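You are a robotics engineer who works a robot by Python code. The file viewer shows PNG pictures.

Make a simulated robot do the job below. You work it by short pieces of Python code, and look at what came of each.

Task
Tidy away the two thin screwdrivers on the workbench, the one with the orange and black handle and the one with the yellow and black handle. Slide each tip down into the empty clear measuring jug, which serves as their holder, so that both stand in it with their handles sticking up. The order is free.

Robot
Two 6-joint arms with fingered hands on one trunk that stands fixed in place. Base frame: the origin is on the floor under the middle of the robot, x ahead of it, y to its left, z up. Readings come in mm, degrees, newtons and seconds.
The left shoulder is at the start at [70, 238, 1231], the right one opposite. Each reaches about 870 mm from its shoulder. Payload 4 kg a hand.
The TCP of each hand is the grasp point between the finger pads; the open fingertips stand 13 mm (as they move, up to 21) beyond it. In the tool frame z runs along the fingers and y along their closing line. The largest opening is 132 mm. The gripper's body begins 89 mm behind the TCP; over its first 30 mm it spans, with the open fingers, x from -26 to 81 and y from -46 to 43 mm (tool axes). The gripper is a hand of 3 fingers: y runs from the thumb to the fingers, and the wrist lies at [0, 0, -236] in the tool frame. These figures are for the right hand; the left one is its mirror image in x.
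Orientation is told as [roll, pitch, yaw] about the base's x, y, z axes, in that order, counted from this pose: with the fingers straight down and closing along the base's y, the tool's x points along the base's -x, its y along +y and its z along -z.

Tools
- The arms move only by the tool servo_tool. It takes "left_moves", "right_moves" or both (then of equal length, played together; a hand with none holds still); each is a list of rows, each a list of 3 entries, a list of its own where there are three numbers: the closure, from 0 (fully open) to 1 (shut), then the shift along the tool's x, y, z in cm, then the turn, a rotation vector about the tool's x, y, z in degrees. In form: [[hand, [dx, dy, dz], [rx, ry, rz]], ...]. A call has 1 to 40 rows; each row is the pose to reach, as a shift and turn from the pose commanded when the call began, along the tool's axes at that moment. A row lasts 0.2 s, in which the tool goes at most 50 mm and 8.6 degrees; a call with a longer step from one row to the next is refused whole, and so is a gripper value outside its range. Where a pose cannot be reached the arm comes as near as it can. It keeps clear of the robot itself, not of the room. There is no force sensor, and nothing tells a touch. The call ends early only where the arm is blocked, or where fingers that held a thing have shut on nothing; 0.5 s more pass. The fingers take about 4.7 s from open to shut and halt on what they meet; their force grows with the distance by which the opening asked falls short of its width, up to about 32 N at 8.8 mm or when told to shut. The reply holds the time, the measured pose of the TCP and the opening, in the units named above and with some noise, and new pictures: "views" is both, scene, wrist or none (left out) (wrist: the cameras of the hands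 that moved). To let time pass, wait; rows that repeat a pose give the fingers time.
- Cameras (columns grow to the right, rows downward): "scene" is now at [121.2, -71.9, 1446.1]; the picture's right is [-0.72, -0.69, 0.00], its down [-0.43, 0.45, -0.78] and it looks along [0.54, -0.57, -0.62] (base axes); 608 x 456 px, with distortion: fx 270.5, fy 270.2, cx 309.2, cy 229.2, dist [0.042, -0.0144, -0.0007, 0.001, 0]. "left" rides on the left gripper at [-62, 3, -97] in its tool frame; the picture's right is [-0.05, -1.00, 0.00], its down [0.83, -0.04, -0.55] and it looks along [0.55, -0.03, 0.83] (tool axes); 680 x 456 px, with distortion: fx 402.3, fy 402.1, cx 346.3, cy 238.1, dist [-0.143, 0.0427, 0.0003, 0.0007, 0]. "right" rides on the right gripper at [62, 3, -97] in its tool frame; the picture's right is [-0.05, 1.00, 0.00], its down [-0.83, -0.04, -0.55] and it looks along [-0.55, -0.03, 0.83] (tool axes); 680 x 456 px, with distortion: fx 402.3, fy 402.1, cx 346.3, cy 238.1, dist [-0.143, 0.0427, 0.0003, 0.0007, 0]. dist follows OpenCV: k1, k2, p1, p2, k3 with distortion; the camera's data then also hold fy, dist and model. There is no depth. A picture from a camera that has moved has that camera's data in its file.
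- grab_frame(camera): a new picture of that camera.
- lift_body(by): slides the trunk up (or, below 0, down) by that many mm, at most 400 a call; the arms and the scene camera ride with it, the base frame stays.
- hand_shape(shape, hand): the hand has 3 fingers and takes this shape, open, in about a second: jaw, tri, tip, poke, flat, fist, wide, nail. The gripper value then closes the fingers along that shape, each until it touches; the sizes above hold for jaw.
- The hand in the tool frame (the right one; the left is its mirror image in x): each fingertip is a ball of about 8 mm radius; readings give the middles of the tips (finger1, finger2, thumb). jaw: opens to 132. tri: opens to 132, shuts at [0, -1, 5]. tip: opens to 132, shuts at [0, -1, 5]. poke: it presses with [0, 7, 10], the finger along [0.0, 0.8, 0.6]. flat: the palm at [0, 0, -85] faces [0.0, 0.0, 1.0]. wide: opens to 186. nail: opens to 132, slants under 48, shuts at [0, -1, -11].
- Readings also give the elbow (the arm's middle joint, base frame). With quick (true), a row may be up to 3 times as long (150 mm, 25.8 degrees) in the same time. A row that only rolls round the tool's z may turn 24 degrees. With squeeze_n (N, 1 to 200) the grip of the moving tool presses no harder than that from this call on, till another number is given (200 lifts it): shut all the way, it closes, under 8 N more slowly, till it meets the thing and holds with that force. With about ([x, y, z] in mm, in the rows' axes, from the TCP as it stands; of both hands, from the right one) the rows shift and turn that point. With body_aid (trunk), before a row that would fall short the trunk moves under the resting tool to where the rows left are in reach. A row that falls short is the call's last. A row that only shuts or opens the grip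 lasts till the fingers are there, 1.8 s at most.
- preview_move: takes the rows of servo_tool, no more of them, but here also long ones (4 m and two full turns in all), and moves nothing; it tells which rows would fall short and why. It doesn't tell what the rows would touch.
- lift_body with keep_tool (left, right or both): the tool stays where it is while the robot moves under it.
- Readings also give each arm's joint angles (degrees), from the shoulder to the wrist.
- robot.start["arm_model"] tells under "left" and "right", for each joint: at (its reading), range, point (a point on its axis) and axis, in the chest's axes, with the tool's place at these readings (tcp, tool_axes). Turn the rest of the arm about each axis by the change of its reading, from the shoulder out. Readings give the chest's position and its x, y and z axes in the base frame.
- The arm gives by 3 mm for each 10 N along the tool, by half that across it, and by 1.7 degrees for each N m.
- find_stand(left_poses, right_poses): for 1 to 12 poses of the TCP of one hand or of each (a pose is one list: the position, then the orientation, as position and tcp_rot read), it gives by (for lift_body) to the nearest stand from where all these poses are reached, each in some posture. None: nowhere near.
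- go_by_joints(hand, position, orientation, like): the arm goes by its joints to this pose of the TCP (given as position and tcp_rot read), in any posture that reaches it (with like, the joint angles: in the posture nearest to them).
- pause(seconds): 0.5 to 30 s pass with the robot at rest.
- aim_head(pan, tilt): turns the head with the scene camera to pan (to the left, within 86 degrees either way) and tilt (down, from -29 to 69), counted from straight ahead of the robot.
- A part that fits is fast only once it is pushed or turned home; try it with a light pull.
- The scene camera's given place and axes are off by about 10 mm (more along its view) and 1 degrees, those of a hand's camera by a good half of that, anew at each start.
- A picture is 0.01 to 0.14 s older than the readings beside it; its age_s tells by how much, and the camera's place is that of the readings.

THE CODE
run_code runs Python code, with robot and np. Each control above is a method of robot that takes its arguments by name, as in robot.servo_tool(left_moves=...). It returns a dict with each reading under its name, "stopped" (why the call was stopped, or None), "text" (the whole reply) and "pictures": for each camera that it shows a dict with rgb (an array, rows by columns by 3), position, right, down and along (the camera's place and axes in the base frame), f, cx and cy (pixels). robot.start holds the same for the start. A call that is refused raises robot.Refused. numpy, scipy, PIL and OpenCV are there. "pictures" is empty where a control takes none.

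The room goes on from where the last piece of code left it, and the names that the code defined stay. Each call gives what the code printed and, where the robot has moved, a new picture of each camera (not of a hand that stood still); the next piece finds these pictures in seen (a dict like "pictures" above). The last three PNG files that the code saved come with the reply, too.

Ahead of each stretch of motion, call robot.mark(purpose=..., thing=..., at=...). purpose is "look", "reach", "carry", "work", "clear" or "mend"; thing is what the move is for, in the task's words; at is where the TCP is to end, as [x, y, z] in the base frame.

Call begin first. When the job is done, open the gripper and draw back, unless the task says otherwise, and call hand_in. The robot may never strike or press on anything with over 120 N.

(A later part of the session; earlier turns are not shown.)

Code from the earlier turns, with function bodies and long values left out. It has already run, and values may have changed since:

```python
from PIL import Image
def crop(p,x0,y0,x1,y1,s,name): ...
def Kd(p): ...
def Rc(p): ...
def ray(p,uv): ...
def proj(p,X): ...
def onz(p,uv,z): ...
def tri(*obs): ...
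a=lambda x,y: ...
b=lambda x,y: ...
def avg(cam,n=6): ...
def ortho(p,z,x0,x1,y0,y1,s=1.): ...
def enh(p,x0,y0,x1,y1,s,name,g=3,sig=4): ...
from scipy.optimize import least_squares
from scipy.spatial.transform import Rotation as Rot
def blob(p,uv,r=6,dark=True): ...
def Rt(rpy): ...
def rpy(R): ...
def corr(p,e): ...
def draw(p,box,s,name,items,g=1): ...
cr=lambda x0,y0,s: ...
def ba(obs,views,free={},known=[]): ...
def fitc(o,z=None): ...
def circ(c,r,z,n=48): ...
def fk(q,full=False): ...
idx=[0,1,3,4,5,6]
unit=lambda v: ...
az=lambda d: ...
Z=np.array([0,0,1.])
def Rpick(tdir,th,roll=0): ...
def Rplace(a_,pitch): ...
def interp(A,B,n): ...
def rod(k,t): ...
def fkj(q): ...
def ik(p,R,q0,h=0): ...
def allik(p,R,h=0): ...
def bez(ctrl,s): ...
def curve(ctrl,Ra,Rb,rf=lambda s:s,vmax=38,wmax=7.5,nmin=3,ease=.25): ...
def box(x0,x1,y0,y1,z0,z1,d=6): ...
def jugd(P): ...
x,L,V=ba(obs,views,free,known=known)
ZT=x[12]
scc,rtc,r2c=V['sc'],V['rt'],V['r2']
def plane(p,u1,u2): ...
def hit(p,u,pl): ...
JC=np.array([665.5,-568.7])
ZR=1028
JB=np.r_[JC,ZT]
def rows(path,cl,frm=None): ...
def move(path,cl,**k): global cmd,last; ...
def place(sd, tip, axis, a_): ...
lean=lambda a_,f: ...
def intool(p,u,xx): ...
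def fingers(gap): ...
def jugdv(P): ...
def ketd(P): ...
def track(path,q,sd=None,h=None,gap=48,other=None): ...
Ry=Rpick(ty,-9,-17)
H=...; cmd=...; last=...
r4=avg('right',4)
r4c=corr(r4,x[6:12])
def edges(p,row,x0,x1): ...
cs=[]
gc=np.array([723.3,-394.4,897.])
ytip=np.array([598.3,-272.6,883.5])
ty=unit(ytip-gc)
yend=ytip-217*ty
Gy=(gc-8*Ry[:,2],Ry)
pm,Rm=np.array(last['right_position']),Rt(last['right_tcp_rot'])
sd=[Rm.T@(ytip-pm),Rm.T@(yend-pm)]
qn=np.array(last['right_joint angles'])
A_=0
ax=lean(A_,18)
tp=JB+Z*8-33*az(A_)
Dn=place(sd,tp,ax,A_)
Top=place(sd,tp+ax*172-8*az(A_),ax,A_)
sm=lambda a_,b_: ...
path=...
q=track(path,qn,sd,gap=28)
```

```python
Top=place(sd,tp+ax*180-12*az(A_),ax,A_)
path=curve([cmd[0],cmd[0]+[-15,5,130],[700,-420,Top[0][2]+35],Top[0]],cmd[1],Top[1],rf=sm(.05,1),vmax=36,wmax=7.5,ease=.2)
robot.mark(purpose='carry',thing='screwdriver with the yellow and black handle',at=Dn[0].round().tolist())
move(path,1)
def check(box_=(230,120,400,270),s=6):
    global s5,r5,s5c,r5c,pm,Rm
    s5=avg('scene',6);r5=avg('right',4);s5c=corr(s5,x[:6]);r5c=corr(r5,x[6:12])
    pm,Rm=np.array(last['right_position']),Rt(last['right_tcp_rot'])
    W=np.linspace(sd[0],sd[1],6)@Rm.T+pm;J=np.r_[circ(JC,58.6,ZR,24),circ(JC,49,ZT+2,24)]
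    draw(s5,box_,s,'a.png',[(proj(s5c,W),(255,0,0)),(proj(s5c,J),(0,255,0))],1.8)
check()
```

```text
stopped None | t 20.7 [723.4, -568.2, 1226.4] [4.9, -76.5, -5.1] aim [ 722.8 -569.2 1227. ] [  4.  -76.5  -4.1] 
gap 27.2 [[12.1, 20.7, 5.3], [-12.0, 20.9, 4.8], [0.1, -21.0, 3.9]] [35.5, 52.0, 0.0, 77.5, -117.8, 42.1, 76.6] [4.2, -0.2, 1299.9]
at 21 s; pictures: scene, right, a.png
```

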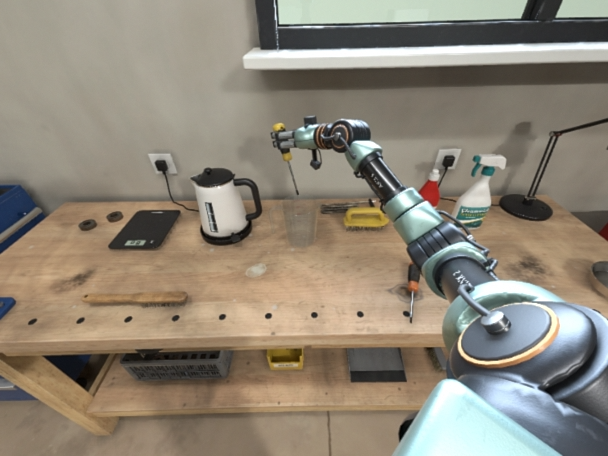

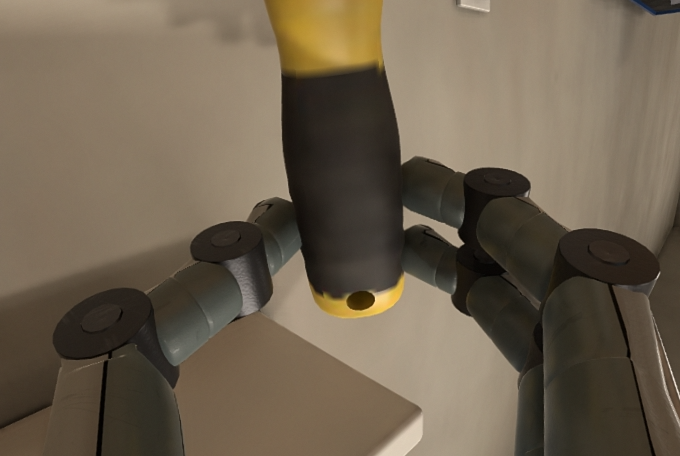

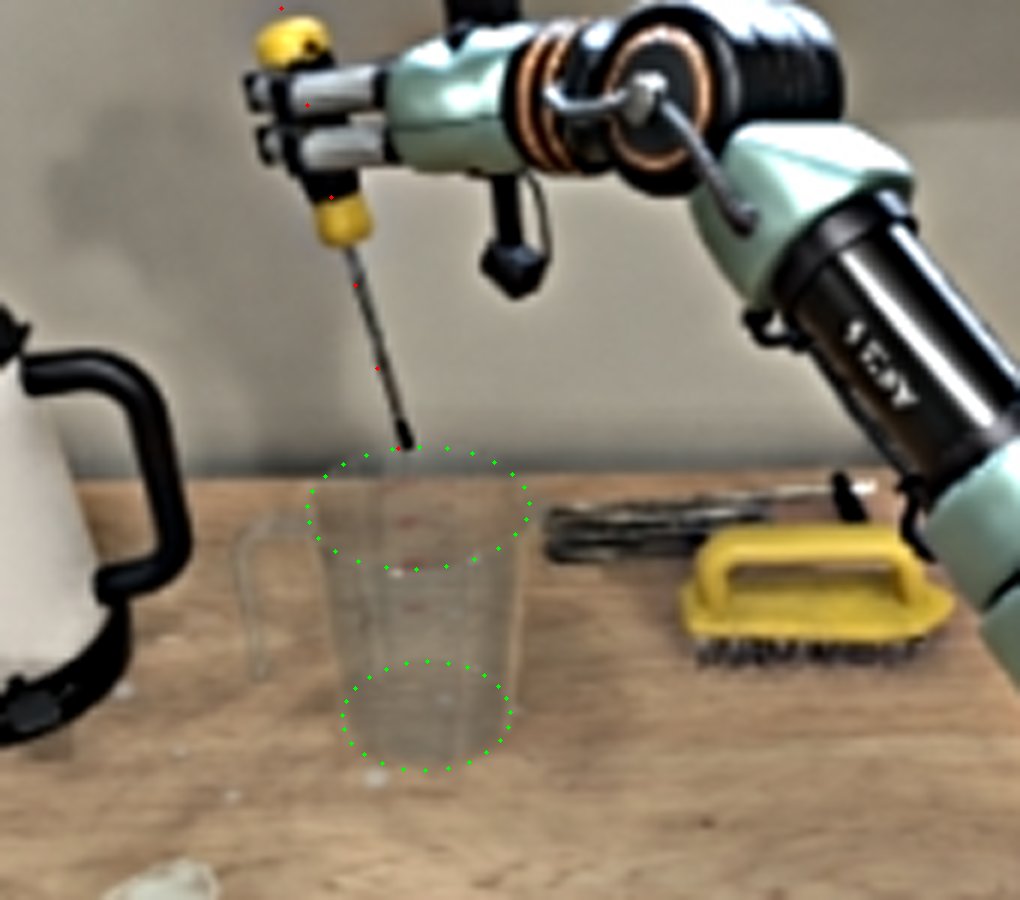

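```python
e1=edges(r5,30,274,381);e2=edges(r5,292,309,404)
pl=plane(r5c,(np.mean(e1),30),(np.mean(e2),292));nn=Rm.T@pl[0];dd=pl[1]-pl[0]@pm
print('tip y in hand',(dd-nn[0]*sd[0][0]-nn[2]*sd[0][2])/nn[1],sd[0])
print('tip from scene',Rm.T@(hit(s5c,cr(230,120,6)(408,450),pl)-pm))
tp=JB+Z*7.5-29*az(0);Dn=place(sd,tp,ax,0)
path=curve([cmd[0],Dn[0]],cmd[1],Dn[1],vmax=22,ease=.3)
move(path,1);check((240,160,380,270),7)
```

```text
tip y in hand -8.004286297476904 [173.6  -2.4  -6.5]
tip from scene [177.1  -8.1  -6.9]
stopped None | t 23.5 [683.8, -568.2, 1057.0] [4.7, -76.6, -4.9] aim [ 683.2 -569.2 1055.3] [  4.  -76.5  -4.1] 
gap 27.2 [[12.1, 20.7, 5.3], [-12.0, 20.9, 4.8], [-0.5, -22.4, 3.6]] [12.9, 50.9, 0.0, 76.3, -99.6, 20.1, 59.1] [2.7, 0.4, 1300.6]
at 23 s; pictures: scene, right, a.png
```

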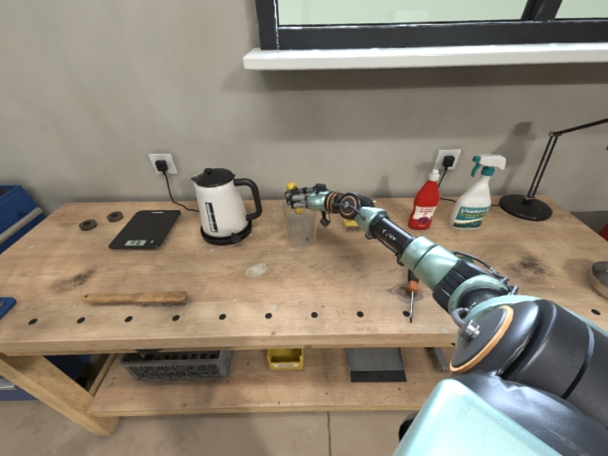

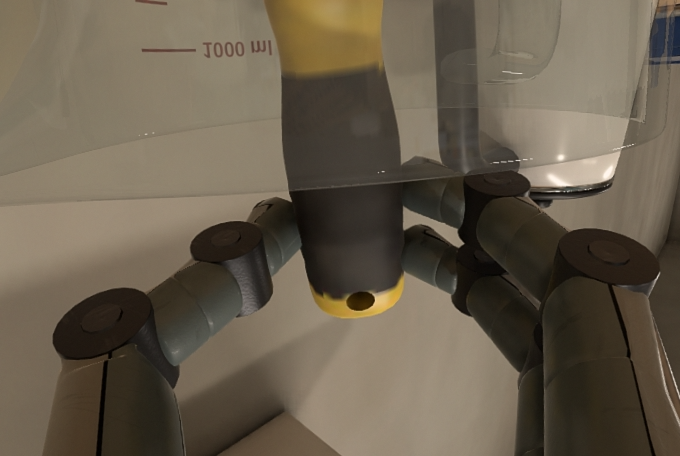

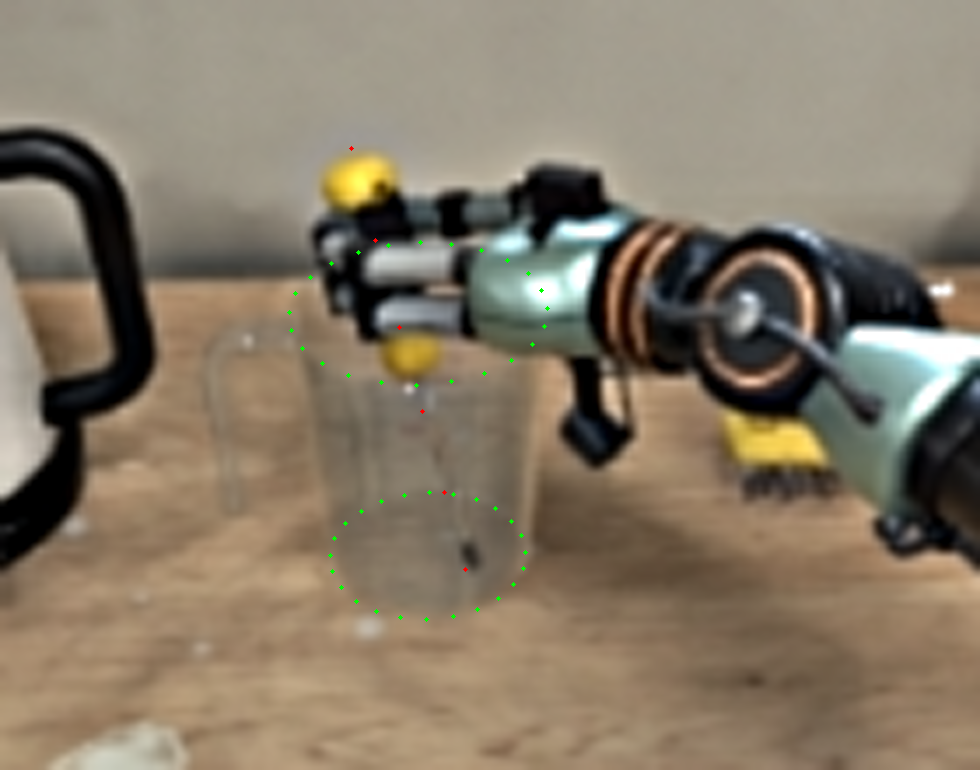

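```python
robot.mark(purpose='clear',thing='screwdriver with the yellow and black handle',at=[590,-575,1085])
move([cmd],.58);check((240,160,380,270),7)
Image.fromarray(np.hstack([ortho(scc,895,150,450,-800,-480,2),ortho(s5c,895,150,450,-800,-480,2)])).save('b.png')
```

```text
stopped None | t 24.8 [682.7, -568.6, 1054.9] [4.9, -76.3, -5.1] aim [ 683.2 -569.2 1055.3] [  4.  -76.5  -4.1] 
gap 54.0 [[11.8, 35.1, 4.9], [-12.2, 34.5, 4.8], [-0.1, -36.5, 4.0]] [12.7, 50.9, 0.0, 76.3, -99.7, 20.2, 59.3] [4.0, -1.5, 1300.5]
at 25 s; pictures: scene, right, a.png, b.png
```

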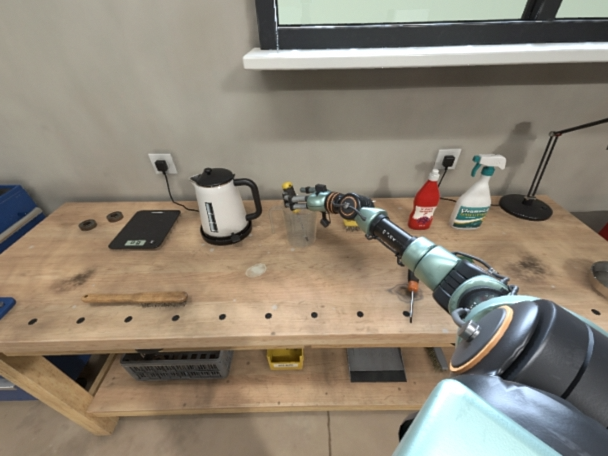

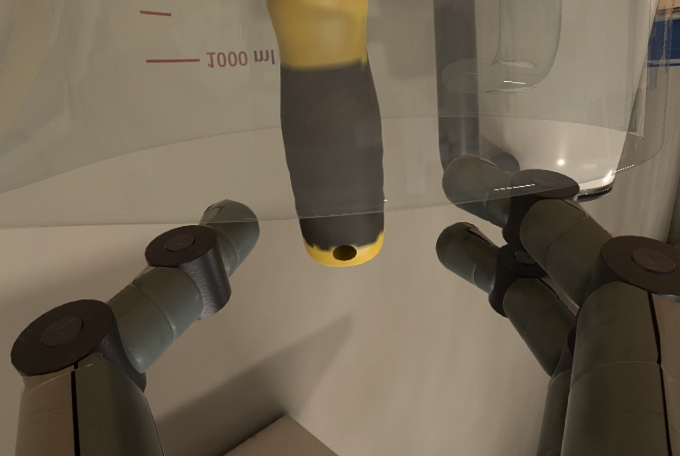

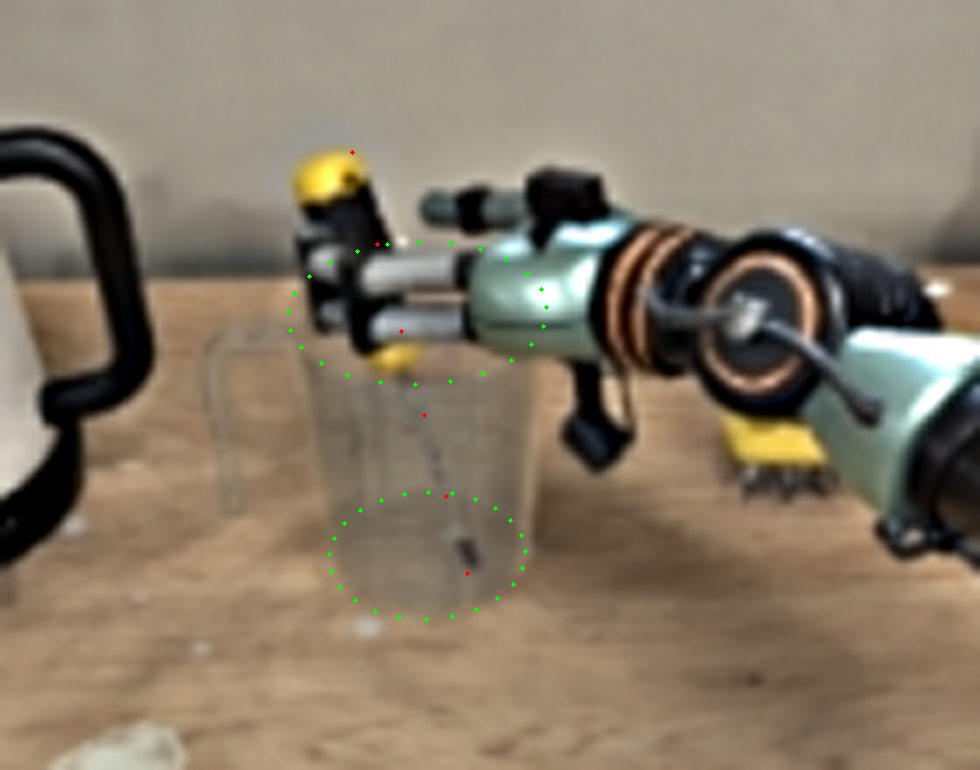

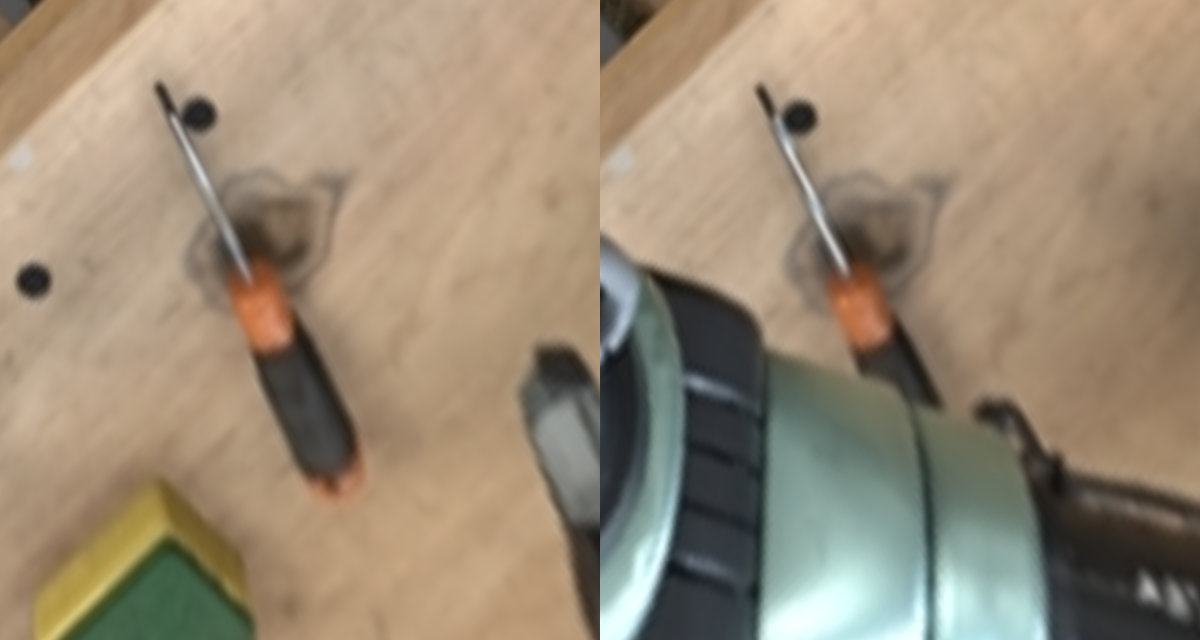

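```python
co=cr(45,25,6)
otip=onz(rtc,co(920,65),883.5);on=onz(rtc,co(492,378),892.5);om=onz(rtc,co(165,620),899.5)
print(otip,on,om,onz(scc,a(936,728),883.5),onz(scc,a(942,566),892.5),onz(scc,a(950,445),899.5))
to=unit(otip-om);oend=otip-214*to;go=oend+40*to;print(go,oend)
Yin=(np.array([636,-574,883.]),np.array([724,-569,1082.]))
qn=np.array(last['right_joint angles'])
Ro=Rpick(to,15,6);PreO=(go+[12,6,55],Ro)
path=curve([cmd[0],cmd[0]+[-130,0,60],PreO[0]+[110,30,60],PreO[0]],cmd[1],Ro,rf=sm(.08,1),vmax=36,wmax=7.8,ease=.15)
q=track(path,qn,gap=55,other=Yin);print(len(path))
track(interp(PreO,(go-5*Ro[:,2],Ro),3),q,gap=48)
print(robot.preview_move(right_moves=rows(path+[(go-5*Ro[:,2],Ro)],.58))['text'])
print('brush',onz(s5c,(345,228),885),onz(s5c,(389,226),885),'bottle',onz(s5c,(419,228),881))
```

```text
[ 229.9 -527.6  883.5] [ 274.7 -619.7  892.5] [ 312.  -700.4  899.5] [ 230.6 -532.2  883.5] [ 274.4 -620.7  892.5] [ 312.8 -702.7  899.5]
[ 304.3 -684.2  898. ] [ 321.4 -720.2  901.3]
[ 677.9 -569.3 1057.7] [ 12.  51.  76. -98.  20.  58.] 0.0 jug 10 ket 111 tab 112.0 oth 19
[ 661.7 -569.9 1063.8] [  7.  56.  80. -98.  17.  63.] 0.0 jug 15 ket 127 tab 118.1 oth 32
[ 633.8 -572.8 1070.7] [  -3.   65.   87. -100.   10.   76.] 0.0 jug 22 ket 155 tab 126.2 oth 55
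[ 599.9 -578.9 1073.5] [ -20.   83.   93. -164.    4.  172.] 38.9 jug 28 ket 187 tab 136.6 oth 82
[ 573.2 -585.5 1071.8] [ -24.   90.   94. -164.    8.  172.] 31.1 jug 39 ket 211 tab 146.2 oth 103
[ 552.1 -591.6 1068.2] [  -4.   72.  105. -102.   32.  100.] 165.5 jug 51 ket 230 tab 154.9 oth 117
[ 533.6 -597.6 1063.6] [  -3.   73.  108. -108.   41.  113.] 172.2 jug 63 ket 246 tab 163.5 oth 128
[ 516.5 -603.5 1058.3] [  -1.   74.  107. -112.   51.  123.] 147.6 jug 71 ket 262 tab 159.3 oth 139
[ 500.3 -609.4 1052.4] [   2.   74.  105. -114.   60.  130.] 123.1 jug 80 ket 274 tab 152.6 oth 148
[ 484.7 -615.4 1045.9] [   4.   74.  102. -114.   67.  134.] 102.8 jug 90 ket 286 tab 145.8 oth 158
[ 469.3 -621.4 1038.9] [   6.   74.   99. -112.   74.  136.] 85.0 jug 101 ket 298 tab 138.9 oth 168
[ 453.8 -627.6 1031.3] [   7.   74.   95. -110.   79.  137.] 68.2 jug 110 ket 309 tab 131.8 oth 176
[ 438.1 -633.9 1023.1] [   7.   75.   90. -108.   83.  137.] 51.1 jug 121 ket 319 tab 124.4 oth 186
[ 421.7 -640.6 1014.1] [   9.   74.   84. -107.   90.  135.] 31.9 jug 130 ket 331 tab 116.6 oth 196
[ 404.2 -647.6 1004.1] [-19.  96.  78. -78.  71. 132.] 7.6 jug 138 ket 345 tab 108.2 oth 205
[ 384.5 -655.3  992.6] [-28. 101.  72. -67.  71. 128.] 0.0 jug 151 ket 362 tab 97.8 oth 218
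[ 359.9 -664.4  978. ] [-41. 107.  65. -53.  71. 123.] 0.0 jug 174 ket 384 tab 79.9 oth 238
[ 335.9 -672.5  964. ] [-48. 108.  61. -47.  72. 120.] 0.0 jug 199 ket 408 tab 63.9 oth 254
[ 321.2 -676.9  955.7] [-48. 107.  60. -47.  73. 119.] 0.0 jug 215 ket 422 tab 55.1 oth 264
[ 316.3 -678.2  953. ] [-48. 106.  60. -49.  73. 119.] 0.0 jug 221 ket 427 tab 52.3 oth 268
20
[ 312.6 -680.5  936.3] [-54. 107.  58. -43.  69. 116.] 0.0 jug 230 ket 433 tab 35.9
[ 309.  -682.9  919.5] [-61. 110.  56. -37.  67. 113.] 0.0 jug 239 ket 437 tab 19.2
[ 305.3 -685.2  902.8] [-66. 112.  54. -30.  64. 109.] 10.2 jug 245 ket 441 tab 2.5
right hand would fall short: row 4, 5, 6, 7, 8, 9, 10, 11, 12, 13, 14, 15, 16, 17, 18, 19, 20, 21 (row 4: the arm can't take that pose from this posture; short by 19.0 mm and 3.0 degrees; another posture of the arm reaches the last pose; with body_aid the robot looks for a place from which the rows are in reach)
right fingertips at the last pose, as now bent (base frame): [[331.0, -659.0, 897.0], [340.0, -680.0, 891.0], [272.0, -700.0, 902.0]]
brush [ 587.9 -720.1  885. ] [ 478.7 -839.7  885. ] bottle [ 396.4 -908.2  881. ]
at 25 s; pictures: scene
```

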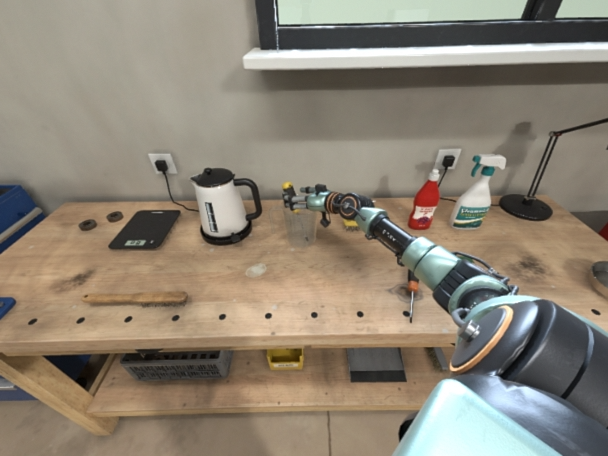

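```python
def fkh(q):
    p,R,_,_=fkj(q);u,_,vt=np.linalg.svd(R);return p+H*Z,u@vt
def jcurve(Q,end,vmax=36,wmax=7.6,ease=.15):
    ss=np.linspace(0,1,200);P=[fkh(bez(Q,s)) for s in ss]
    c=np.r_[0,np.cumsum([max(np.linalg.norm(B[0]-A[0])/vmax,np.degrees(Rot.from_matrix(B[1]@A[1].T).magnitude())/wmax) for A,B in zip(P,P[1:])])]
    n=int(np.ceil(c[-1]/(1-ease)));t=(np.arange(n)+.5)/n;v=np.minimum(1,np.minimum(t,1-t)/ease);u=np.cumsum(v)/v.sum()
    return [fkh(bez(Q,s)) for s in np.interp(u*c[-1],c,ss)][:-1]+[end]
qa,e1=ik(*cmd,qn,H);qo,e2=ik(*PreO,[0,70,0,60,-100,98,128],H)
qv,e3=ik(cmd[0]+[-75,0,60],Rplace(-8,24),qa,H);print(qa,qv,qo,e1,e2,e3)
path=jcurve([qa,qv,qo],PreO);q=track(path,qn,gap=55,other=Yin);print(len(path))
print(robot.preview_move(right_moves=rows(path+[(go-5*Ro[:,2],Ro)],.58))['text'])
```

```text
[ 13.9  50.    0.   74.7 -98.2  20.9  56.4] [ -12.5   86.6    0.   100.1 -137.7   19.9  138. ] [   2.7   74.4    0.    60.1 -100.9  100.3  126.7] 0.0009550012732691452 0.0012274351691199522 29.03350340088951
[ 678.6 -573.6 1057.2] [  13.   51.   76. -100.   21.   59.] 0.0 jug 11 ket 111 tab 112.7 oth 17
[ 663.8 -585.9 1062.1] [  10.   56.   79. -104.   21.   69.] 0.0 jug 19 ket 127 tab 122.3 oth 21
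[ 639.4 -603.  1062.3] [   5.   63.   82. -111.   24.   86.] 0.0 jug 21 ket 153 tab 134.0 oth 37
[ 619.1 -618.9 1053.7] [   1.   68.   84. -115.   28.   98.] 0.0 jug 11 ket 175 tab 138.0 oth 51
[ 599.9 -636.  1042.3] [  -1.   71.   85. -118.   33.  107.] 0.0 jug 1 ket 196 tab 139.1 oth 65
[ 579.9 -654.  1030.3] [  -2.   74.   84. -118.   38.  113.] 0.0 jug 4 ket 216 tab 132.2 oth 82
[ 558.4 -671.7 1018.6] [  -2.   75.   83. -119.   43.  117.] 0.0 jug 21 ket 239 tab 120.8 oth 99
[ 535.1 -688.1 1007.3] [  -3.   76.   82. -118.   49.  121.] 0.0 jug 43 ket 261 tab 109.7 oth 119
[ 510.  -702.   996.6] [  -3.   77.   80. -117.   55.  123.] 0.0 jug 65 ket 283 tab 99.0 oth 141
[ 483.6 -712.8  986.5] [  -3.   77.   78. -116.   60.  125.] 0.0 jug 86 ket 305 tab 88.9 oth 160
[ 456.3 -719.6  977.2] [  -2.   77.   76. -114.   66.  127.] 0.0 jug 109 ket 328 tab 79.5 oth 181
[ 428.6 -722.1  968.9] [  -2.   77.   73. -112.   72.  128.] 0.0 jug 132 ket 350 tab 71.2 oth 202
[ 401.3 -719.9  961.8] [  -1.   77.   71. -110.   78.  128.] 0.0 jug 155 ket 370 tab 64.4 oth 222
[ 375.2 -713.3  956.5] [  -0.   76.   68. -108.   84.  128.] 0.0 jug 176 ket 389 tab 59.4 oth 236
[ 351.1 -702.7  953.2] [   1.   76.   65. -105.   90.  128.] 0.0 jug 194 ket 405 tab 55.5 oth 249
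[ 330.8 -689.9  952.2] [   2.   75.   62. -103.   96.  127.] 0.0 jug 210 ket 418 tab 52.7 oth 260
[ 319.8 -681.3  952.7] [   2.   75.   61. -101.   99.  127.] 0.0 jug 218 ket 425 tab 52.3 oth 266
[ 316.3 -678.2  953. ] [   3.   74.   60. -101.  100.  127.] 0.0 jug 221 ket 427 tab 52.3 oth 268
18
every row is in reach
right fingertips at the last pose, as now bent (base frame): [[331.0, -659.0, 897.0], [340.0, -680.0, 891.0], [272.0, -700.0, 902.0]]
at 25 s; pictures: scene
```

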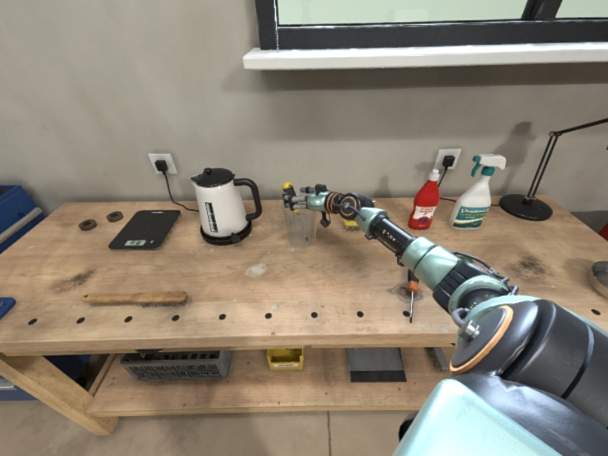

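```python
for off,a_,pt in [([-70,10,90],0,45),([-90,20,70],0,55)]:
    qv,e3=ik(cmd[0]+off,Rplace(a_,pt),qa,H);print(qv,e3)
    path=jcurve([qa,qv,qo],PreO);q=track(path,qn,gap=55,other=Yin);print(len(path))
```

```text
[  25.3   64.8    0.    89.2 -114.9   69.9   89.2] 0.00014564039674607512
[ 683.4 -566.  1059.5] [ 14.  51.  75. -99.  23.  58.] 0.0 jug 11 ket 105 tab 115.5 oth 14
[ 681.8 -558.4 1068.9] [  15.   52.   77. -101.   28.   61.] 0.0 jug 21 ket 107 tab 130.6 oth 11
[ 673.  -553.2 1075. ] [  17.   55.   78. -103.   36.   67.] 0.0 jug 28 ket 115 tab 147.9 oth 15
[ 657.6 -555.8 1072. ] [  17.   57.   79. -105.   45.   73.] 0.0 jug 27 ket 129 tab 158.8 oth 28
[ 639.  -563.5 1063.6] [  18.   59.   80. -106.   52.   79.] 0.0 jug 19 ket 146 tab 164.3 oth 44
[ 618.4 -573.8 1052.5] [  18.   61.   79. -107.   58.   84.] 0.0 jug 3 ket 165 tab 154.2 oth 59
[ 596.3 -585.2 1040.3] [  17.   63.   79. -107.   63.   88.] 0.0 jug 8 ket 185 tab 140.7 oth 67
[ 573.  -597.  1027.9] [  16.   64.   78. -107.   68.   93.] 0.0 jug 10 ket 207 tab 127.4 oth 78
[ 548.5 -608.6 1015.7] [  16.   66.   77. -107.   72.   97.] 0.0 jug 28 ket 229 tab 114.7 oth 93
[ 523.1 -619.8 1004.1] [  14.   67.   75. -107.   76.  101.] 0.0 jug 48 ket 251 tab 103.0 oth 112
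[ 497.  -630.3  993.4] [  13.   68.   74. -107.   80.  104.] 0.0 jug 70 ket 273 tab 92.5 oth 131
[ 470.2 -640.1  983.7] [  12.   69.   72. -106.   84.  108.] 0.0 jug 90 ket 294 tab 83.5 oth 153
[ 443.  -649.   975.1] [  11.   70.   70. -105.   87.  111.] 0.0 jug 111 ket 316 tab 76.0 oth 173
[ 415.4 -656.9  967.8] [   9.   71.   68. -105.   90.  115.] 0.0 jug 132 ket 339 tab 70.1 oth 194
[ 387.6 -664.   961.8] [   7.   72.   66. -104.   93.  118.] 0.0 jug 155 ket 362 tab 65.9 oth 215
[ 359.9 -670.2  957.2] [   6.   73.   64. -103.   96.  122.] 0.0 jug 179 ket 387 tab 61.4 oth 235
[ 335.6 -674.9  954.4] [   4.   74.   62. -102.   98.  124.] 0.0 jug 202 ket 409 tab 55.9 oth 252
[ 321.1 -677.4  953.3] [   3.   74.   61. -101.  100.  126.] 0.0 jug 216 ket 423 tab 53.1 oth 264
[ 316.3 -678.2  953. ] [   3.   74.   60. -101.  100.  127.] 0.0 jug 221 ket 427 tab 52.3 oth 268
19
[  30.    60.     0.    88.4 -119.8   84.3   88.6] 0.004272431982057733
[ 683.8 -565.2 1057.7] [ 14.  50.  75. -99.  23.  57.] 0.0 jug 9 ket 104 tab 113.7 oth 13
[ 683.5 -554.8 1063.1] [  16.   51.   76. -101.   28.   60.] 0.0 jug 15 ket 104 tab 124.8 oth 5
[ 677.3 -544.1 1066.7] [  17.   53.   78. -103.   37.   65.] 0.0 jug 20 ket 110 tab 139.6 oth 5
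[ 663.6 -541.4 1063.7] [  19.   55.   79. -106.   46.   71.] 0.0 jug 19 ket 123 tab 150.9 oth 14
[ 645.4 -545.7 1056.1] [  20.   56.   79. -107.   54.   76.] 0.0 jug 14 ket 139 tab 158.1 oth 29
[ 624.3 -554.3 1046. ] [  20.   58.   79. -109.   61.   81.] 0.0 jug 5 ket 158 tab 147.9 oth 47
[ 601.4 -565.1 1034.9] [  20.   60.   79. -109.   67.   85.] 0.0 jug 3 ket 178 tab 135.5 oth 67
[ 577.1 -577.  1023.4] [  19.   61.   78. -110.   72.   90.] 0.0 jug 9 ket 200 tab 123.1 oth 78
[ 551.8 -589.3 1012.2] [  18.   63.   77. -110.   77.   94.] 0.0 jug 27 ket 223 tab 111.3 oth 91
[ 525.5 -601.4 1001.4] [  17.   64.   76. -109.   81.   98.] 0.0 jug 47 ket 245 tab 100.4 oth 110
[ 498.7 -613.3  991.4] [  16.   65.   74. -109.   84.  102.] 0.0 jug 69 ket 269 tab 90.6 oth 129
[ 471.3 -624.6  982.2] [  15.   67.   73. -108.   88.  106.] 0.0 jug 88 ket 289 tab 82.2 oth 150
[ 443.5 -635.5  974.1] [  13.   68.   71. -107.   91.  110.] 0.0 jug 109 ket 311 tab 75.1 oth 170
[ 415.6 -645.7  967.2] [  11.   70.   69. -106.   93.  114.] 0.0 jug 132 ket 335 tab 69.6 oth 191
[ 387.6 -655.4  961.5] [   9.   71.   66. -105.   96.  117.] 0.0 jug 154 ket 359 tab 65.7 oth 212
[ 359.7 -664.6  957.1] [   7.   72.   64. -103.   98.  121.] 0.0 jug 179 ket 385 tab 60.9 oth 233
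[ 335.5 -672.3  954.4] [   4.   73.   62. -102.   99.  124.] 0.0 jug 202 ket 408 tab 55.7 oth 251
[ 321.1 -676.8  953.3] [   3.   74.   61. -101.  100.  126.] 0.0 jug 216 ket 423 tab 53.1 oth 264
[ 316.3 -678.2  953. ] [   3.   74.   60. -101.  100.  127.] 0.0 jug 221 ket 427 tab 52.3 oth 268
19
at 25 s; pictures: none, as the robot has not moved
```

```python
BS=np.array([(62,3,-105,26),(30,0,-115,20),(0,25,-110,30),(0,-25,-110,30),(0,0,-160,34)],float)
def optpath(qa,qb,gap,other=None,sd=None,cl=28,tab=45):
    F=np.r_[fingers(gap)[::3],BS];ss=np.linspace(0,1,25);rad=np.r_[np.full(6,3),np.full(5,16)]
    def cls(p,R):
        W=F[:,:3]@R.T+p;rr=F[:,3]
        if sd is not None: W=np.r_[W,(np.linspace(sd[0],sd[1],12)[:11])@R.T+p];rr=np.r_[rr,rad]
        o=(np.linalg.norm(W[:,None]-np.linspace(*other,12)[:11],axis=2)-rad-rr[:,None]).min()
        return np.array([(jugdv(W)-rr).min(),o,(W[:,2]-rr).min()-ZT])
    A,B=fkh(qa),fkh(qb);ca_,cb_=cls(*A),cls(*B)
    def Qs(v):
        d=np.zeros((2,7));d[:,idx]=v.reshape(2,6);return [qa,qa+(qb-qa)/3+d[0],qa+2*(qb-qa)/3+d[1],qb]
    def f(v):
        qs=np.array([bez(Qs(v),s) for s in ss]);P=[fkh(q) for q in qs];X=np.array([p for p,R in P])
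        r=[np.diff(X,axis=0).ravel()/10,np.diff(np.array([R for p,R in P]),axis=0).ravel()*15,np.diff(qs,axis=0).ravel()/3]
        for p,R in P:
            need=np.minimum([cl,cl,tab],np.minimum(ca_+np.array([.3,.3,.6])*np.linalg.norm(p-A[0]),cb_+.3*np.linalg.norm(p-B[0])))
            r.append(np.maximum(0,need-cls(p,R))*1.5)
        r+=[np.maximum(0,qs[:,1]-75),np.maximum(0,qs[:,5]-106),np.maximum(0,20-qs[:,5])]
        return np.concatenate(r)
    return Qs(least_squares(f,np.zeros(12)+.1,diff_step=None,max_nfev=40).x)
path=jcurve(optpath(qa,qo,55,Yin),PreO);q=track(path,qn,gap=55,other=Yin);print(len(path))
print(robot.preview_move(right_moves=rows(path+[(go-5*Ro[:,2],Ro)],.58))['text'])
```

```text
[ 680.7 -572.  1058.4] [ 14.  51.  75. -98.  22.  58.] 0.0 jug 13 ket 109 tab 114.7 oth 18
[ 672.4 -579.8 1065.5] [ 14.  54.  75. -98.  27.  63.] 0.0 jug 24 ket 119 tab 128.0 oth 21
[ 656.7 -592.  1071.8] [ 14.  59.  76. -98.  34.  69.] 0.0 jug 29 ket 137 tab 145.7 oth 31
[ 637.8 -604.8 1073. ] [ 14.  63.  76. -97.  41.  76.] 0.0 jug 31 ket 157 tab 160.0 oth 46
[ 617.4 -617.1 1070.2] [ 14.  66.  76. -97.  47.  82.] 0.0 jug 28 ket 179 tab 170.7 oth 62
[ 595.7 -628.8 1064.5] [ 13.  69.  75. -97.  53.  87.] 0.0 jug 28 ket 201 tab 163.6 oth 79
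[ 573.1 -639.8 1056.6] [ 13.  71.  74. -97.  59.  92.] 0.0 jug 34 ket 222 tab 154.5 oth 96
[ 549.5 -649.8 1047. ] [ 12.  72.  73. -97.  64.  96.] 0.0 jug 39 ket 243 tab 144.3 oth 113
[ 525.  -658.4 1036.2] [ 12.  74.  72. -97.  69. 100.] 0.0 jug 55 ket 264 tab 133.2 oth 131
[ 499.8 -665.7 1024.5] [ 11.  74.  70. -98.  73. 104.] 0.0 jug 73 ket 286 tab 121.7 oth 148
[ 473.8 -671.5 1012.3] [ 10.  75.  69. -98.  78. 108.] 0.0 jug 93 ket 306 tab 110.1 oth 165
[ 447.1 -675.7  999.9] [  9.  75.  67. -98.  82. 111.] 0.0 jug 113 ket 325 tab 98.9 oth 185
[ 419.8 -678.5  987.8] [  8.  75.  66. -99.  86. 114.] 0.0 jug 131 ket 346 tab 88.3 oth 202
[ 391.9 -679.9  976.4] [  7.  75.  64. -99.  90. 118.] 0.0 jug 153 ket 367 tab 79.0 oth 221
[ 363.7 -680.   966.2] [   5.   75.   62. -100.   94.  121.] 0.0 jug 177 ket 389 tab 71.2 oth 240
[ 337.4 -679.3  958.2] [   4.   75.   61. -100.   98.  124.] 0.0 jug 201 ket 410 tab 60.4 oth 255
[ 321.6 -678.5  954.2] [   3.   74.   60. -101.  100.  126.] 0.0 jug 216 ket 423 tab 54.2 oth 264
[ 316.3 -678.2  953. ] [   3.   74.   60. -101.  100.  127.] 0.0 jug 221 ket 427 tab 52.3 oth 268
18
every row is in reach
right fingertips at the last pose, as now bent (base frame): [[331.0, -659.0, 897.0], [340.0, -680.0, 891.0], [272.0, -700.0, 902.0]]
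at 25 s; pictures: scene
```

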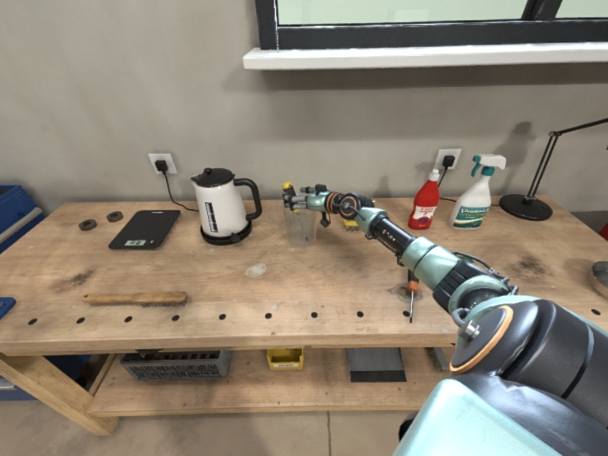

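```python
robot.mark(purpose='reach',thing='screwdriver with the orange and black handle',at=(go-5*Ro[:,2]).round().tolist())
move(path,.58);check((240,160,380,270),7)
```

```text
stopped None | t 28.9 [317.6, -677.9, 951.3] [-6.2, 15.1, -66.1] aim [ 316.3 -678.2  953. ] [ -6.2  14.9 -66.2] 
gap 55.1 [[11.8, 35.1, 4.9], [-12.2, 34.5, 4.8], [0.6, -36.6, 4.2]] [-0.1, 76.2, 0.0, 61.2, -97.8, 98.9, 127.3] [3.5, -1.3, 1301.4]
at 29 s; pictures: scene, right, a.png
```

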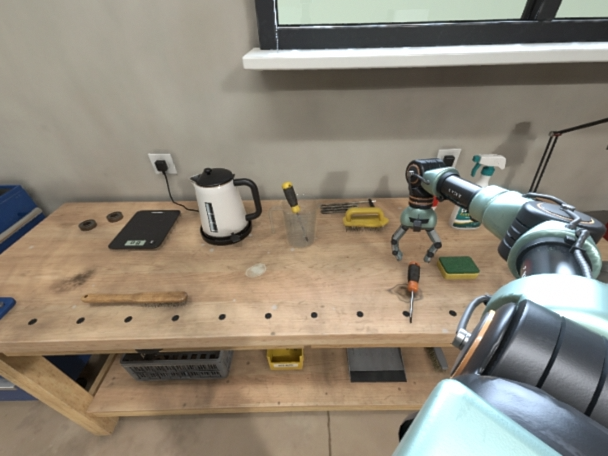

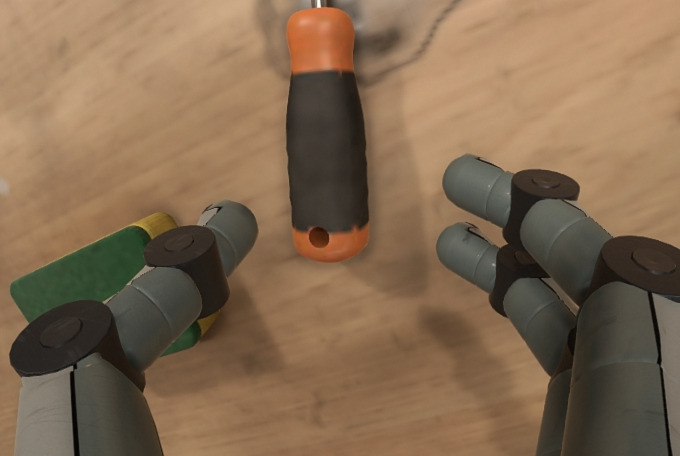

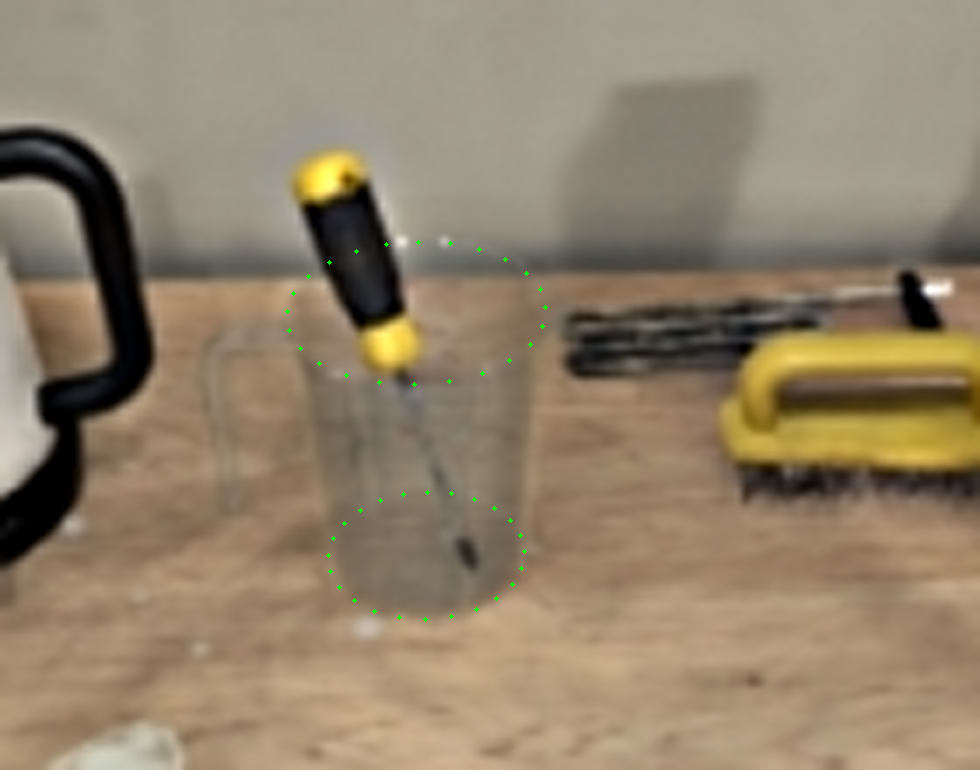

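```python
cs=[]
for row,x0,x1,z in [(80,289,357,895),(120,286,364,896),(160,288,367,897.5),(200,291,368,898.7),(225,292,369,899.5)]:
    e=edges(r5,row,x0,x1);o,v1=ray(r5c,(e[0],row));_,v2=ray(r5c,(e[1],row));v=unit(v1+v2);t=(z-o[2])/v[2]
    cs.append(o+v*t);print(np.round(e,1),cs[-1],'r',t*np.sin(np.arccos(v1@v2)/2),'off',Ro.T@(cs[-1]-oend-to*(to@(cs[-1]-oend))))
print('end',onz(r5c,(331,263),903),oend,'hole',tri((r5c,(319,237)),(rtc,co(127,626))),'neck',onz(r5c,(319,8),895),on)
cj=cr(240,160,7)
yt=onz(s5c,cj(474,571),884);o,v=ray(s5c,cj(324,166))
ts=np.linspace(700,1000,3001);Pp=o+ts[:,None]*v;dd=np.abs(np.linalg.norm(Pp-yt,axis=1)-211);ye=Pp[dd.argmin()]
print('yellow in jug',yt,ye,hit(s5c,cj(324,166),(np.array([0,1.,0]),-569)))
```

```text
[289.7 355.2] [ 286.2 -642.2  895. ] r 12.977006711687569 off [ 0.3  1.6 -0.9]
[285.7 363.5] [ 293.  -656.3  896. ] r 15.647343282905782 off [ 0.2  1.7 -0.7]
[287.7 366.1] [ 300.  -670.8  897.5] r 16.05343002795661 off [ 0.3  1.8 -0.8]
[289.7 367.4] [ 306.9 -685.9  898.7] r 16.230622139604925 off [ 0.2  1.6 -0.6]
[291.8 365.5] [ 311.  -695.8  899.5] r 15.62431477007253 off [ 0.2  1.1 -0.5]
end [ 318.4 -710.1  903. ] [ 321.4 -720.2  901.3] hole (array([ 309.1, -697.8,  913.3]), [0.9, 0.9]) neck [ 274.9 -617.5  895. ] [ 274.7 -619.7  892.5]
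yellow in jug [ 637.  -574.1  884. ] [ 765.1 -604.1 1049. ] [ 723.1 -569.  1079.1]
at 29 s; pictures: none, as the robot has not moved
```

```python
gc=np.array([304.6,-681.2,897.5]);otip=np.array([231.5,-528,883.5]);to=unit(otip-gc);oend=otip-201*to
Ro=Rpick(to,14,6);Go=(gc-5.5*Ro[:,2],Ro)
path=curve([cmd[0],Go[0]-28*Ro[:,2],Go[0]],cmd[1],Ro,vmax=14)
qn=np.array(last['right_joint angles']);track(path,qn,other=(otip,oend),gap=50)
robot.mark(purpose='reach',thing='screwdriver with the orange and black handle',at=Go[0].round().tolist())
move(path+[Go],list(np.linspace(.58,.62,len(path)))+[1],squeeze_n=20);
```

```text
[ 315.2 -680.   947.9] [   3.   74.   59. -102.  100.  126.] 0.0 jug 225 ket 430 tab 47.5 oth 29
[ 312.4 -682.9  934.9] [   3.   72.   58. -103.   99.  125.] 0.0 jug 231 ket 433 tab 34.5 oth 20
[ 309.5 -683.9  921.5] [   3.   71.   57. -104.   98.  124.] 0.0 jug 237 ket 436 tab 21.2 oth 13
[ 306.8 -683.   908.1] [   2.   70.   57. -105.   96.  124.] 0.0 jug 242 ket 438 tab 7.9 oth 9
[ 305.7 -682.2  902.8] [   1.   70.   57. -105.   95.  124.] 0.0 jug 243 ket 439 tab 2.6 oth 8
stopped None | t 31.8 [306.2, -682.0, 902.6] [-6.0, 14.3, -66.2] aim [ 305.7 -682.2  902.8] [ -6.2  13.9 -66. ] 
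gap 26.7 [[12.3, 22.0, 5.7], [-12.6, 22.3, 4.1], [-0.2, -21.9, 4.4]] [-1.1, 71.5, 0.0, 58.1, -102.1, 94.3, 124.6] [3.6, -1.2, 1301.4]
at 32 s; pictures: scene, right
```

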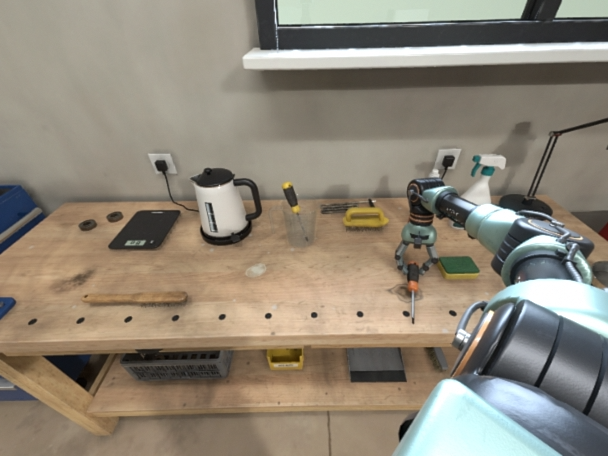

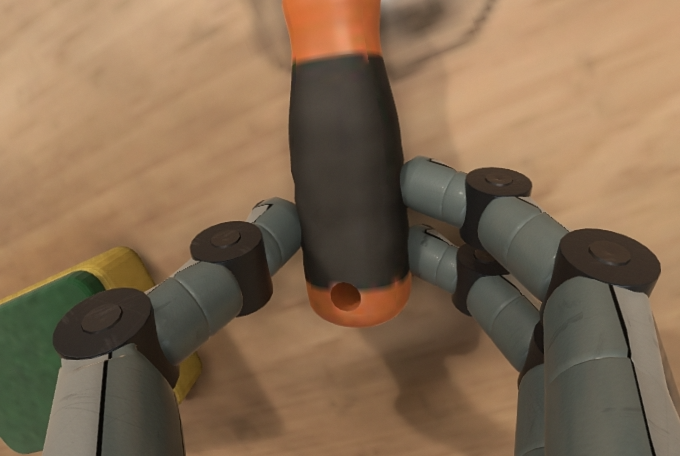

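```python
check((370,230,470,340),8)
e1=edges(r5,20,286,380);e2=edges(r5,275,304,410)
pl=plane(r5c,(np.mean(e1),20),(np.mean(e2),275));nn=Rm.T@pl[0];dd=pl[1]-pl[0]@pm
sd=[Rm.T@(otip-pm),Rm.T@(oend-pm)];print(sd)
for s_ in sd: s_[1]=(dd-nn[0]*s_[0]-nn[2]*s_[2])/nn[1]
print(sd)
draw(s5,(370,230,470,340),8,'a.png',[(proj(s5c,np.linspace(*sd,6)@Rm.T+pm),(0,255,0))],1.5)
Yin=(np.array([637,-574,884.]),np.array([724,-569,1081.]))
qn=np.array(last['right_joint angles'])
for tp_,gp,A_ in [((640,-593),(668,-596),0),((640,-593),(668,-596),-15),((640,-593),(668,-596),15),((645,-594),(668,-594),10)]:
    tp=np.r_[tp_,887.5];ax=unit(np.r_[gp,1055]-tp);Dn=place(sd,tp,ax,A_);Top=place(sd,tp+ax*170+[-10,0,0],ax,A_)
    qt,e=ik(*Top,[35,50,0,77,-117,42,76],H);print(tp_,gp,A_);track([Top]+interp(Top,Dn,6),qt,sd,gap=46,other=Yin)
```

```text
[array([161. ,   0.2,  61.1]), array([-28.9,  -0.7,  -4.7])]
[array([161. ,  -6.8,  61.1]), array([-28.9,   3.1,  -4.7])]
(640, -593) (668, -596) 0
[ 681.4 -600.6 1225.8] [  42.   56.   73. -117.   62.   78.] 0.0 jug 165 ket 179 tab 309.5 oth 128 | tip [ 658.  -596.  1055.1] jug 37 ket 160 oth 37
[ 678.4 -600.1 1197.9] [  37.   57.   75. -115.   58.   78.] 0.0 jug 140 ket 167 tab 281.5 oth 102 | tip [ 655.  -595.5 1027.2] jug 26 ket 151 oth 29
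[ 675.4 -599.6 1170. ] [  32.   58.   75. -113.   54.   78.] 0.0 jug 117 ket 154 tab 253.6 oth 77 | tip [ 652.  -595.   999.3] jug 23 ket 147 oth 21
[ 672.4 -599.1 1142. ] [  28.   58.   76. -111.   50.   78.] 0.0 jug 96 ket 144 tab 225.6 oth 55 | tip [ 649.  -594.5  971.3] jug 20 ket 145 oth 20
[ 669.4 -598.6 1114.1] [  24.   58.   76. -110.   46.   76.] 0.0 jug 73 ket 135 tab 197.7 oth 37 | tip [ 646.  -594.   943.4] jug 17 ket 144 oth 17
[ 666.4 -598.1 1086.1] [  21.   57.   75. -109.   43.   75.] 0.0 jug 45 ket 132 tab 169.8 oth 26 | tip [ 643.  -593.5  915.4] jug 14 ket 142 oth 9
[ 663.4 -597.6 1058.2] [  19.   56.   74. -108.   40.   72.] 0.0 jug 17 ket 132 tab 141.8 oth 16 | tip [ 640.  -593.   887.5] jug 10 ket 142 oth 3
(640, -593) (668, -596) -15
[ 681.2 -599.3 1225.9] [  40.   52.   84. -141.   65.  100.] 0.0 jug 168 ket 169 tab 310.2 oth 125 | tip [ 658.  -596.  1055.1] jug 37 ket 160 oth 37
[ 678.2 -598.8 1198. ] [  35.   54.   85. -140.   61.  102.] 0.0 jug 142 ket 160 tab 282.2 oth 98 | tip [ 655.  -595.5 1027.2] jug 26 ket 151 oth 29
[ 675.2 -598.3 1170. ] [  30.   54.   86. -140.   57.  104.] 0.0 jug 116 ket 147 tab 254.3 oth 73 | tip [ 652.  -595.   999.3] jug 23 ket 147 oth 21
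[ 672.2 -597.8 1142.1] [  26.   54.   86. -140.   53.  105.] 0.0 jug 93 ket 137 tab 226.4 oth 49 | tip [ 649.  -594.5  971.3] jug 20 ket 145 oth 20
[ 669.2 -597.3 1114.1] [  22.   54.   86. -141.   49.  106.] 0.0 jug 72 ket 129 tab 198.4 oth 29 | tip [ 646.  -594.   943.4] jug 17 ket 144 oth 17
[ 666.2 -596.8 1086.2] [  19.   53.   85. -142.   46.  107.] 0.0 jug 47 ket 125 tab 170.5 oth 18 | tip [ 643.  -593.5  915.4] jug 14 ket 142 oth 9
[ 663.2 -596.3 1058.3] [  16.   52.   84. -144.   42.  107.] 0.0 jug 19 ket 125 tab 142.5 oth 8 | tip [ 640.  -593.   887.5] jug 10 ket 142 oth 3
(640, -593) (668, -596) 15
[ 682.  -601.9 1225.7] [  54.   53.   54. -104.   72.   53.] 0.0 jug 162 ket 186 tab 307.4 oth 132 | tip [ 658.  -596.  1055.1] jug 37 ket 160 oth 37
[ 679.  -601.4 1197.8] [  49.   54.   56. -100.   69.   52.] 0.0 jug 137 ket 174 tab 279.5 oth 106 | tip [ 655.  -595.5 1027.2] jug 26 ket 151 oth 29
[ 676.  -600.9 1169.8] [ 44.  55.  57. -97.  66.  50.] 0.0 jug 113 ket 162 tab 251.5 oth 82 | tip [ 652.  -595.   999.3] jug 23 ket 147 oth 21
[ 673.  -600.4 1141.9] [ 40.  55.  57. -94.  62.  48.] 0.0 jug 92 ket 151 tab 223.6 oth 60 | tip [ 649.  -594.5  971.3] jug 20 ket 145 oth 20
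[ 670.  -599.9 1114. ] [ 36.  55.  57. -92.  60.  46.] 0.0 jug 72 ket 143 tab 195.7 oth 44 | tip [ 646.  -594.   943.4] jug 17 ket 144 oth 17
[ 667.  -599.4 1086. ] [ 33.  54.  56. -89.  57.  43.] 0.0 jug 44 ket 139 tab 167.7 oth 33 | tip [ 643.  -593.5  915.4] jug 14 ket 142 oth 9
[ 664.  -598.9 1058.1] [ 31.  53.  55. -87.  55.  39.] 0.0 jug 16 ket 139 tab 139.8 oth 24 | tip [ 640.  -593.   887.5] jug 10 ket 142 oth 3
(645, -594) (668, -594) 10
[ 676.9 -596.5 1227.2] [  45.   57.   66. -104.   64.   62.] 0.0 jug 163 ket 185 tab 307.0 oth 132 | tip [ 658.1 -594.  1055.9] jug 39 ket 160 oth 37
[ 674.7 -596.5 1199.2] [  39.   58.   67. -101.   60.   61.] 0.0 jug 137 ket 173 tab 278.9 oth 107 | tip [ 655.9 -594.  1027.8] jug 28 ket 151 oth 28
[ 672.5 -596.5 1171.1] [ 35.  58.  68. -98.  57.  60.] 0.0 jug 114 ket 160 tab 250.9 oth 82 | tip [ 653.8 -594.   999.8] jug 25 ket 146 oth 20
[ 670.3 -596.5 1143. ] [ 31.  58.  68. -96.  53.  57.] 0.0 jug 92 ket 150 tab 222.8 oth 60 | tip [ 651.6 -594.   971.7] jug 22 ket 145 oth 17
[ 668.1 -596.5 1115. ] [ 28.  57.  67. -94.  50.  55.] 0.0 jug 74 ket 141 tab 194.7 oth 43 | tip [ 649.4 -594.   943.6] jug 19 ket 143 oth 16
[ 665.9 -596.5 1086.9] [ 25.  56.  66. -92.  48.  51.] 0.0 jug 46 ket 136 tab 166.7 oth 32 | tip [ 647.2 -594.   915.6] jug 16 ket 142 oth 8
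[ 663.8 -596.5 1058.8] [ 23.  55.  64. -90.  46.  48.] 0.0 jug 18 ket 136 tab 138.6 oth 22 | tip [ 645.  -594.   887.5] jug 13 ket 141 oth 1
at 32 s; pictures: a.png
```

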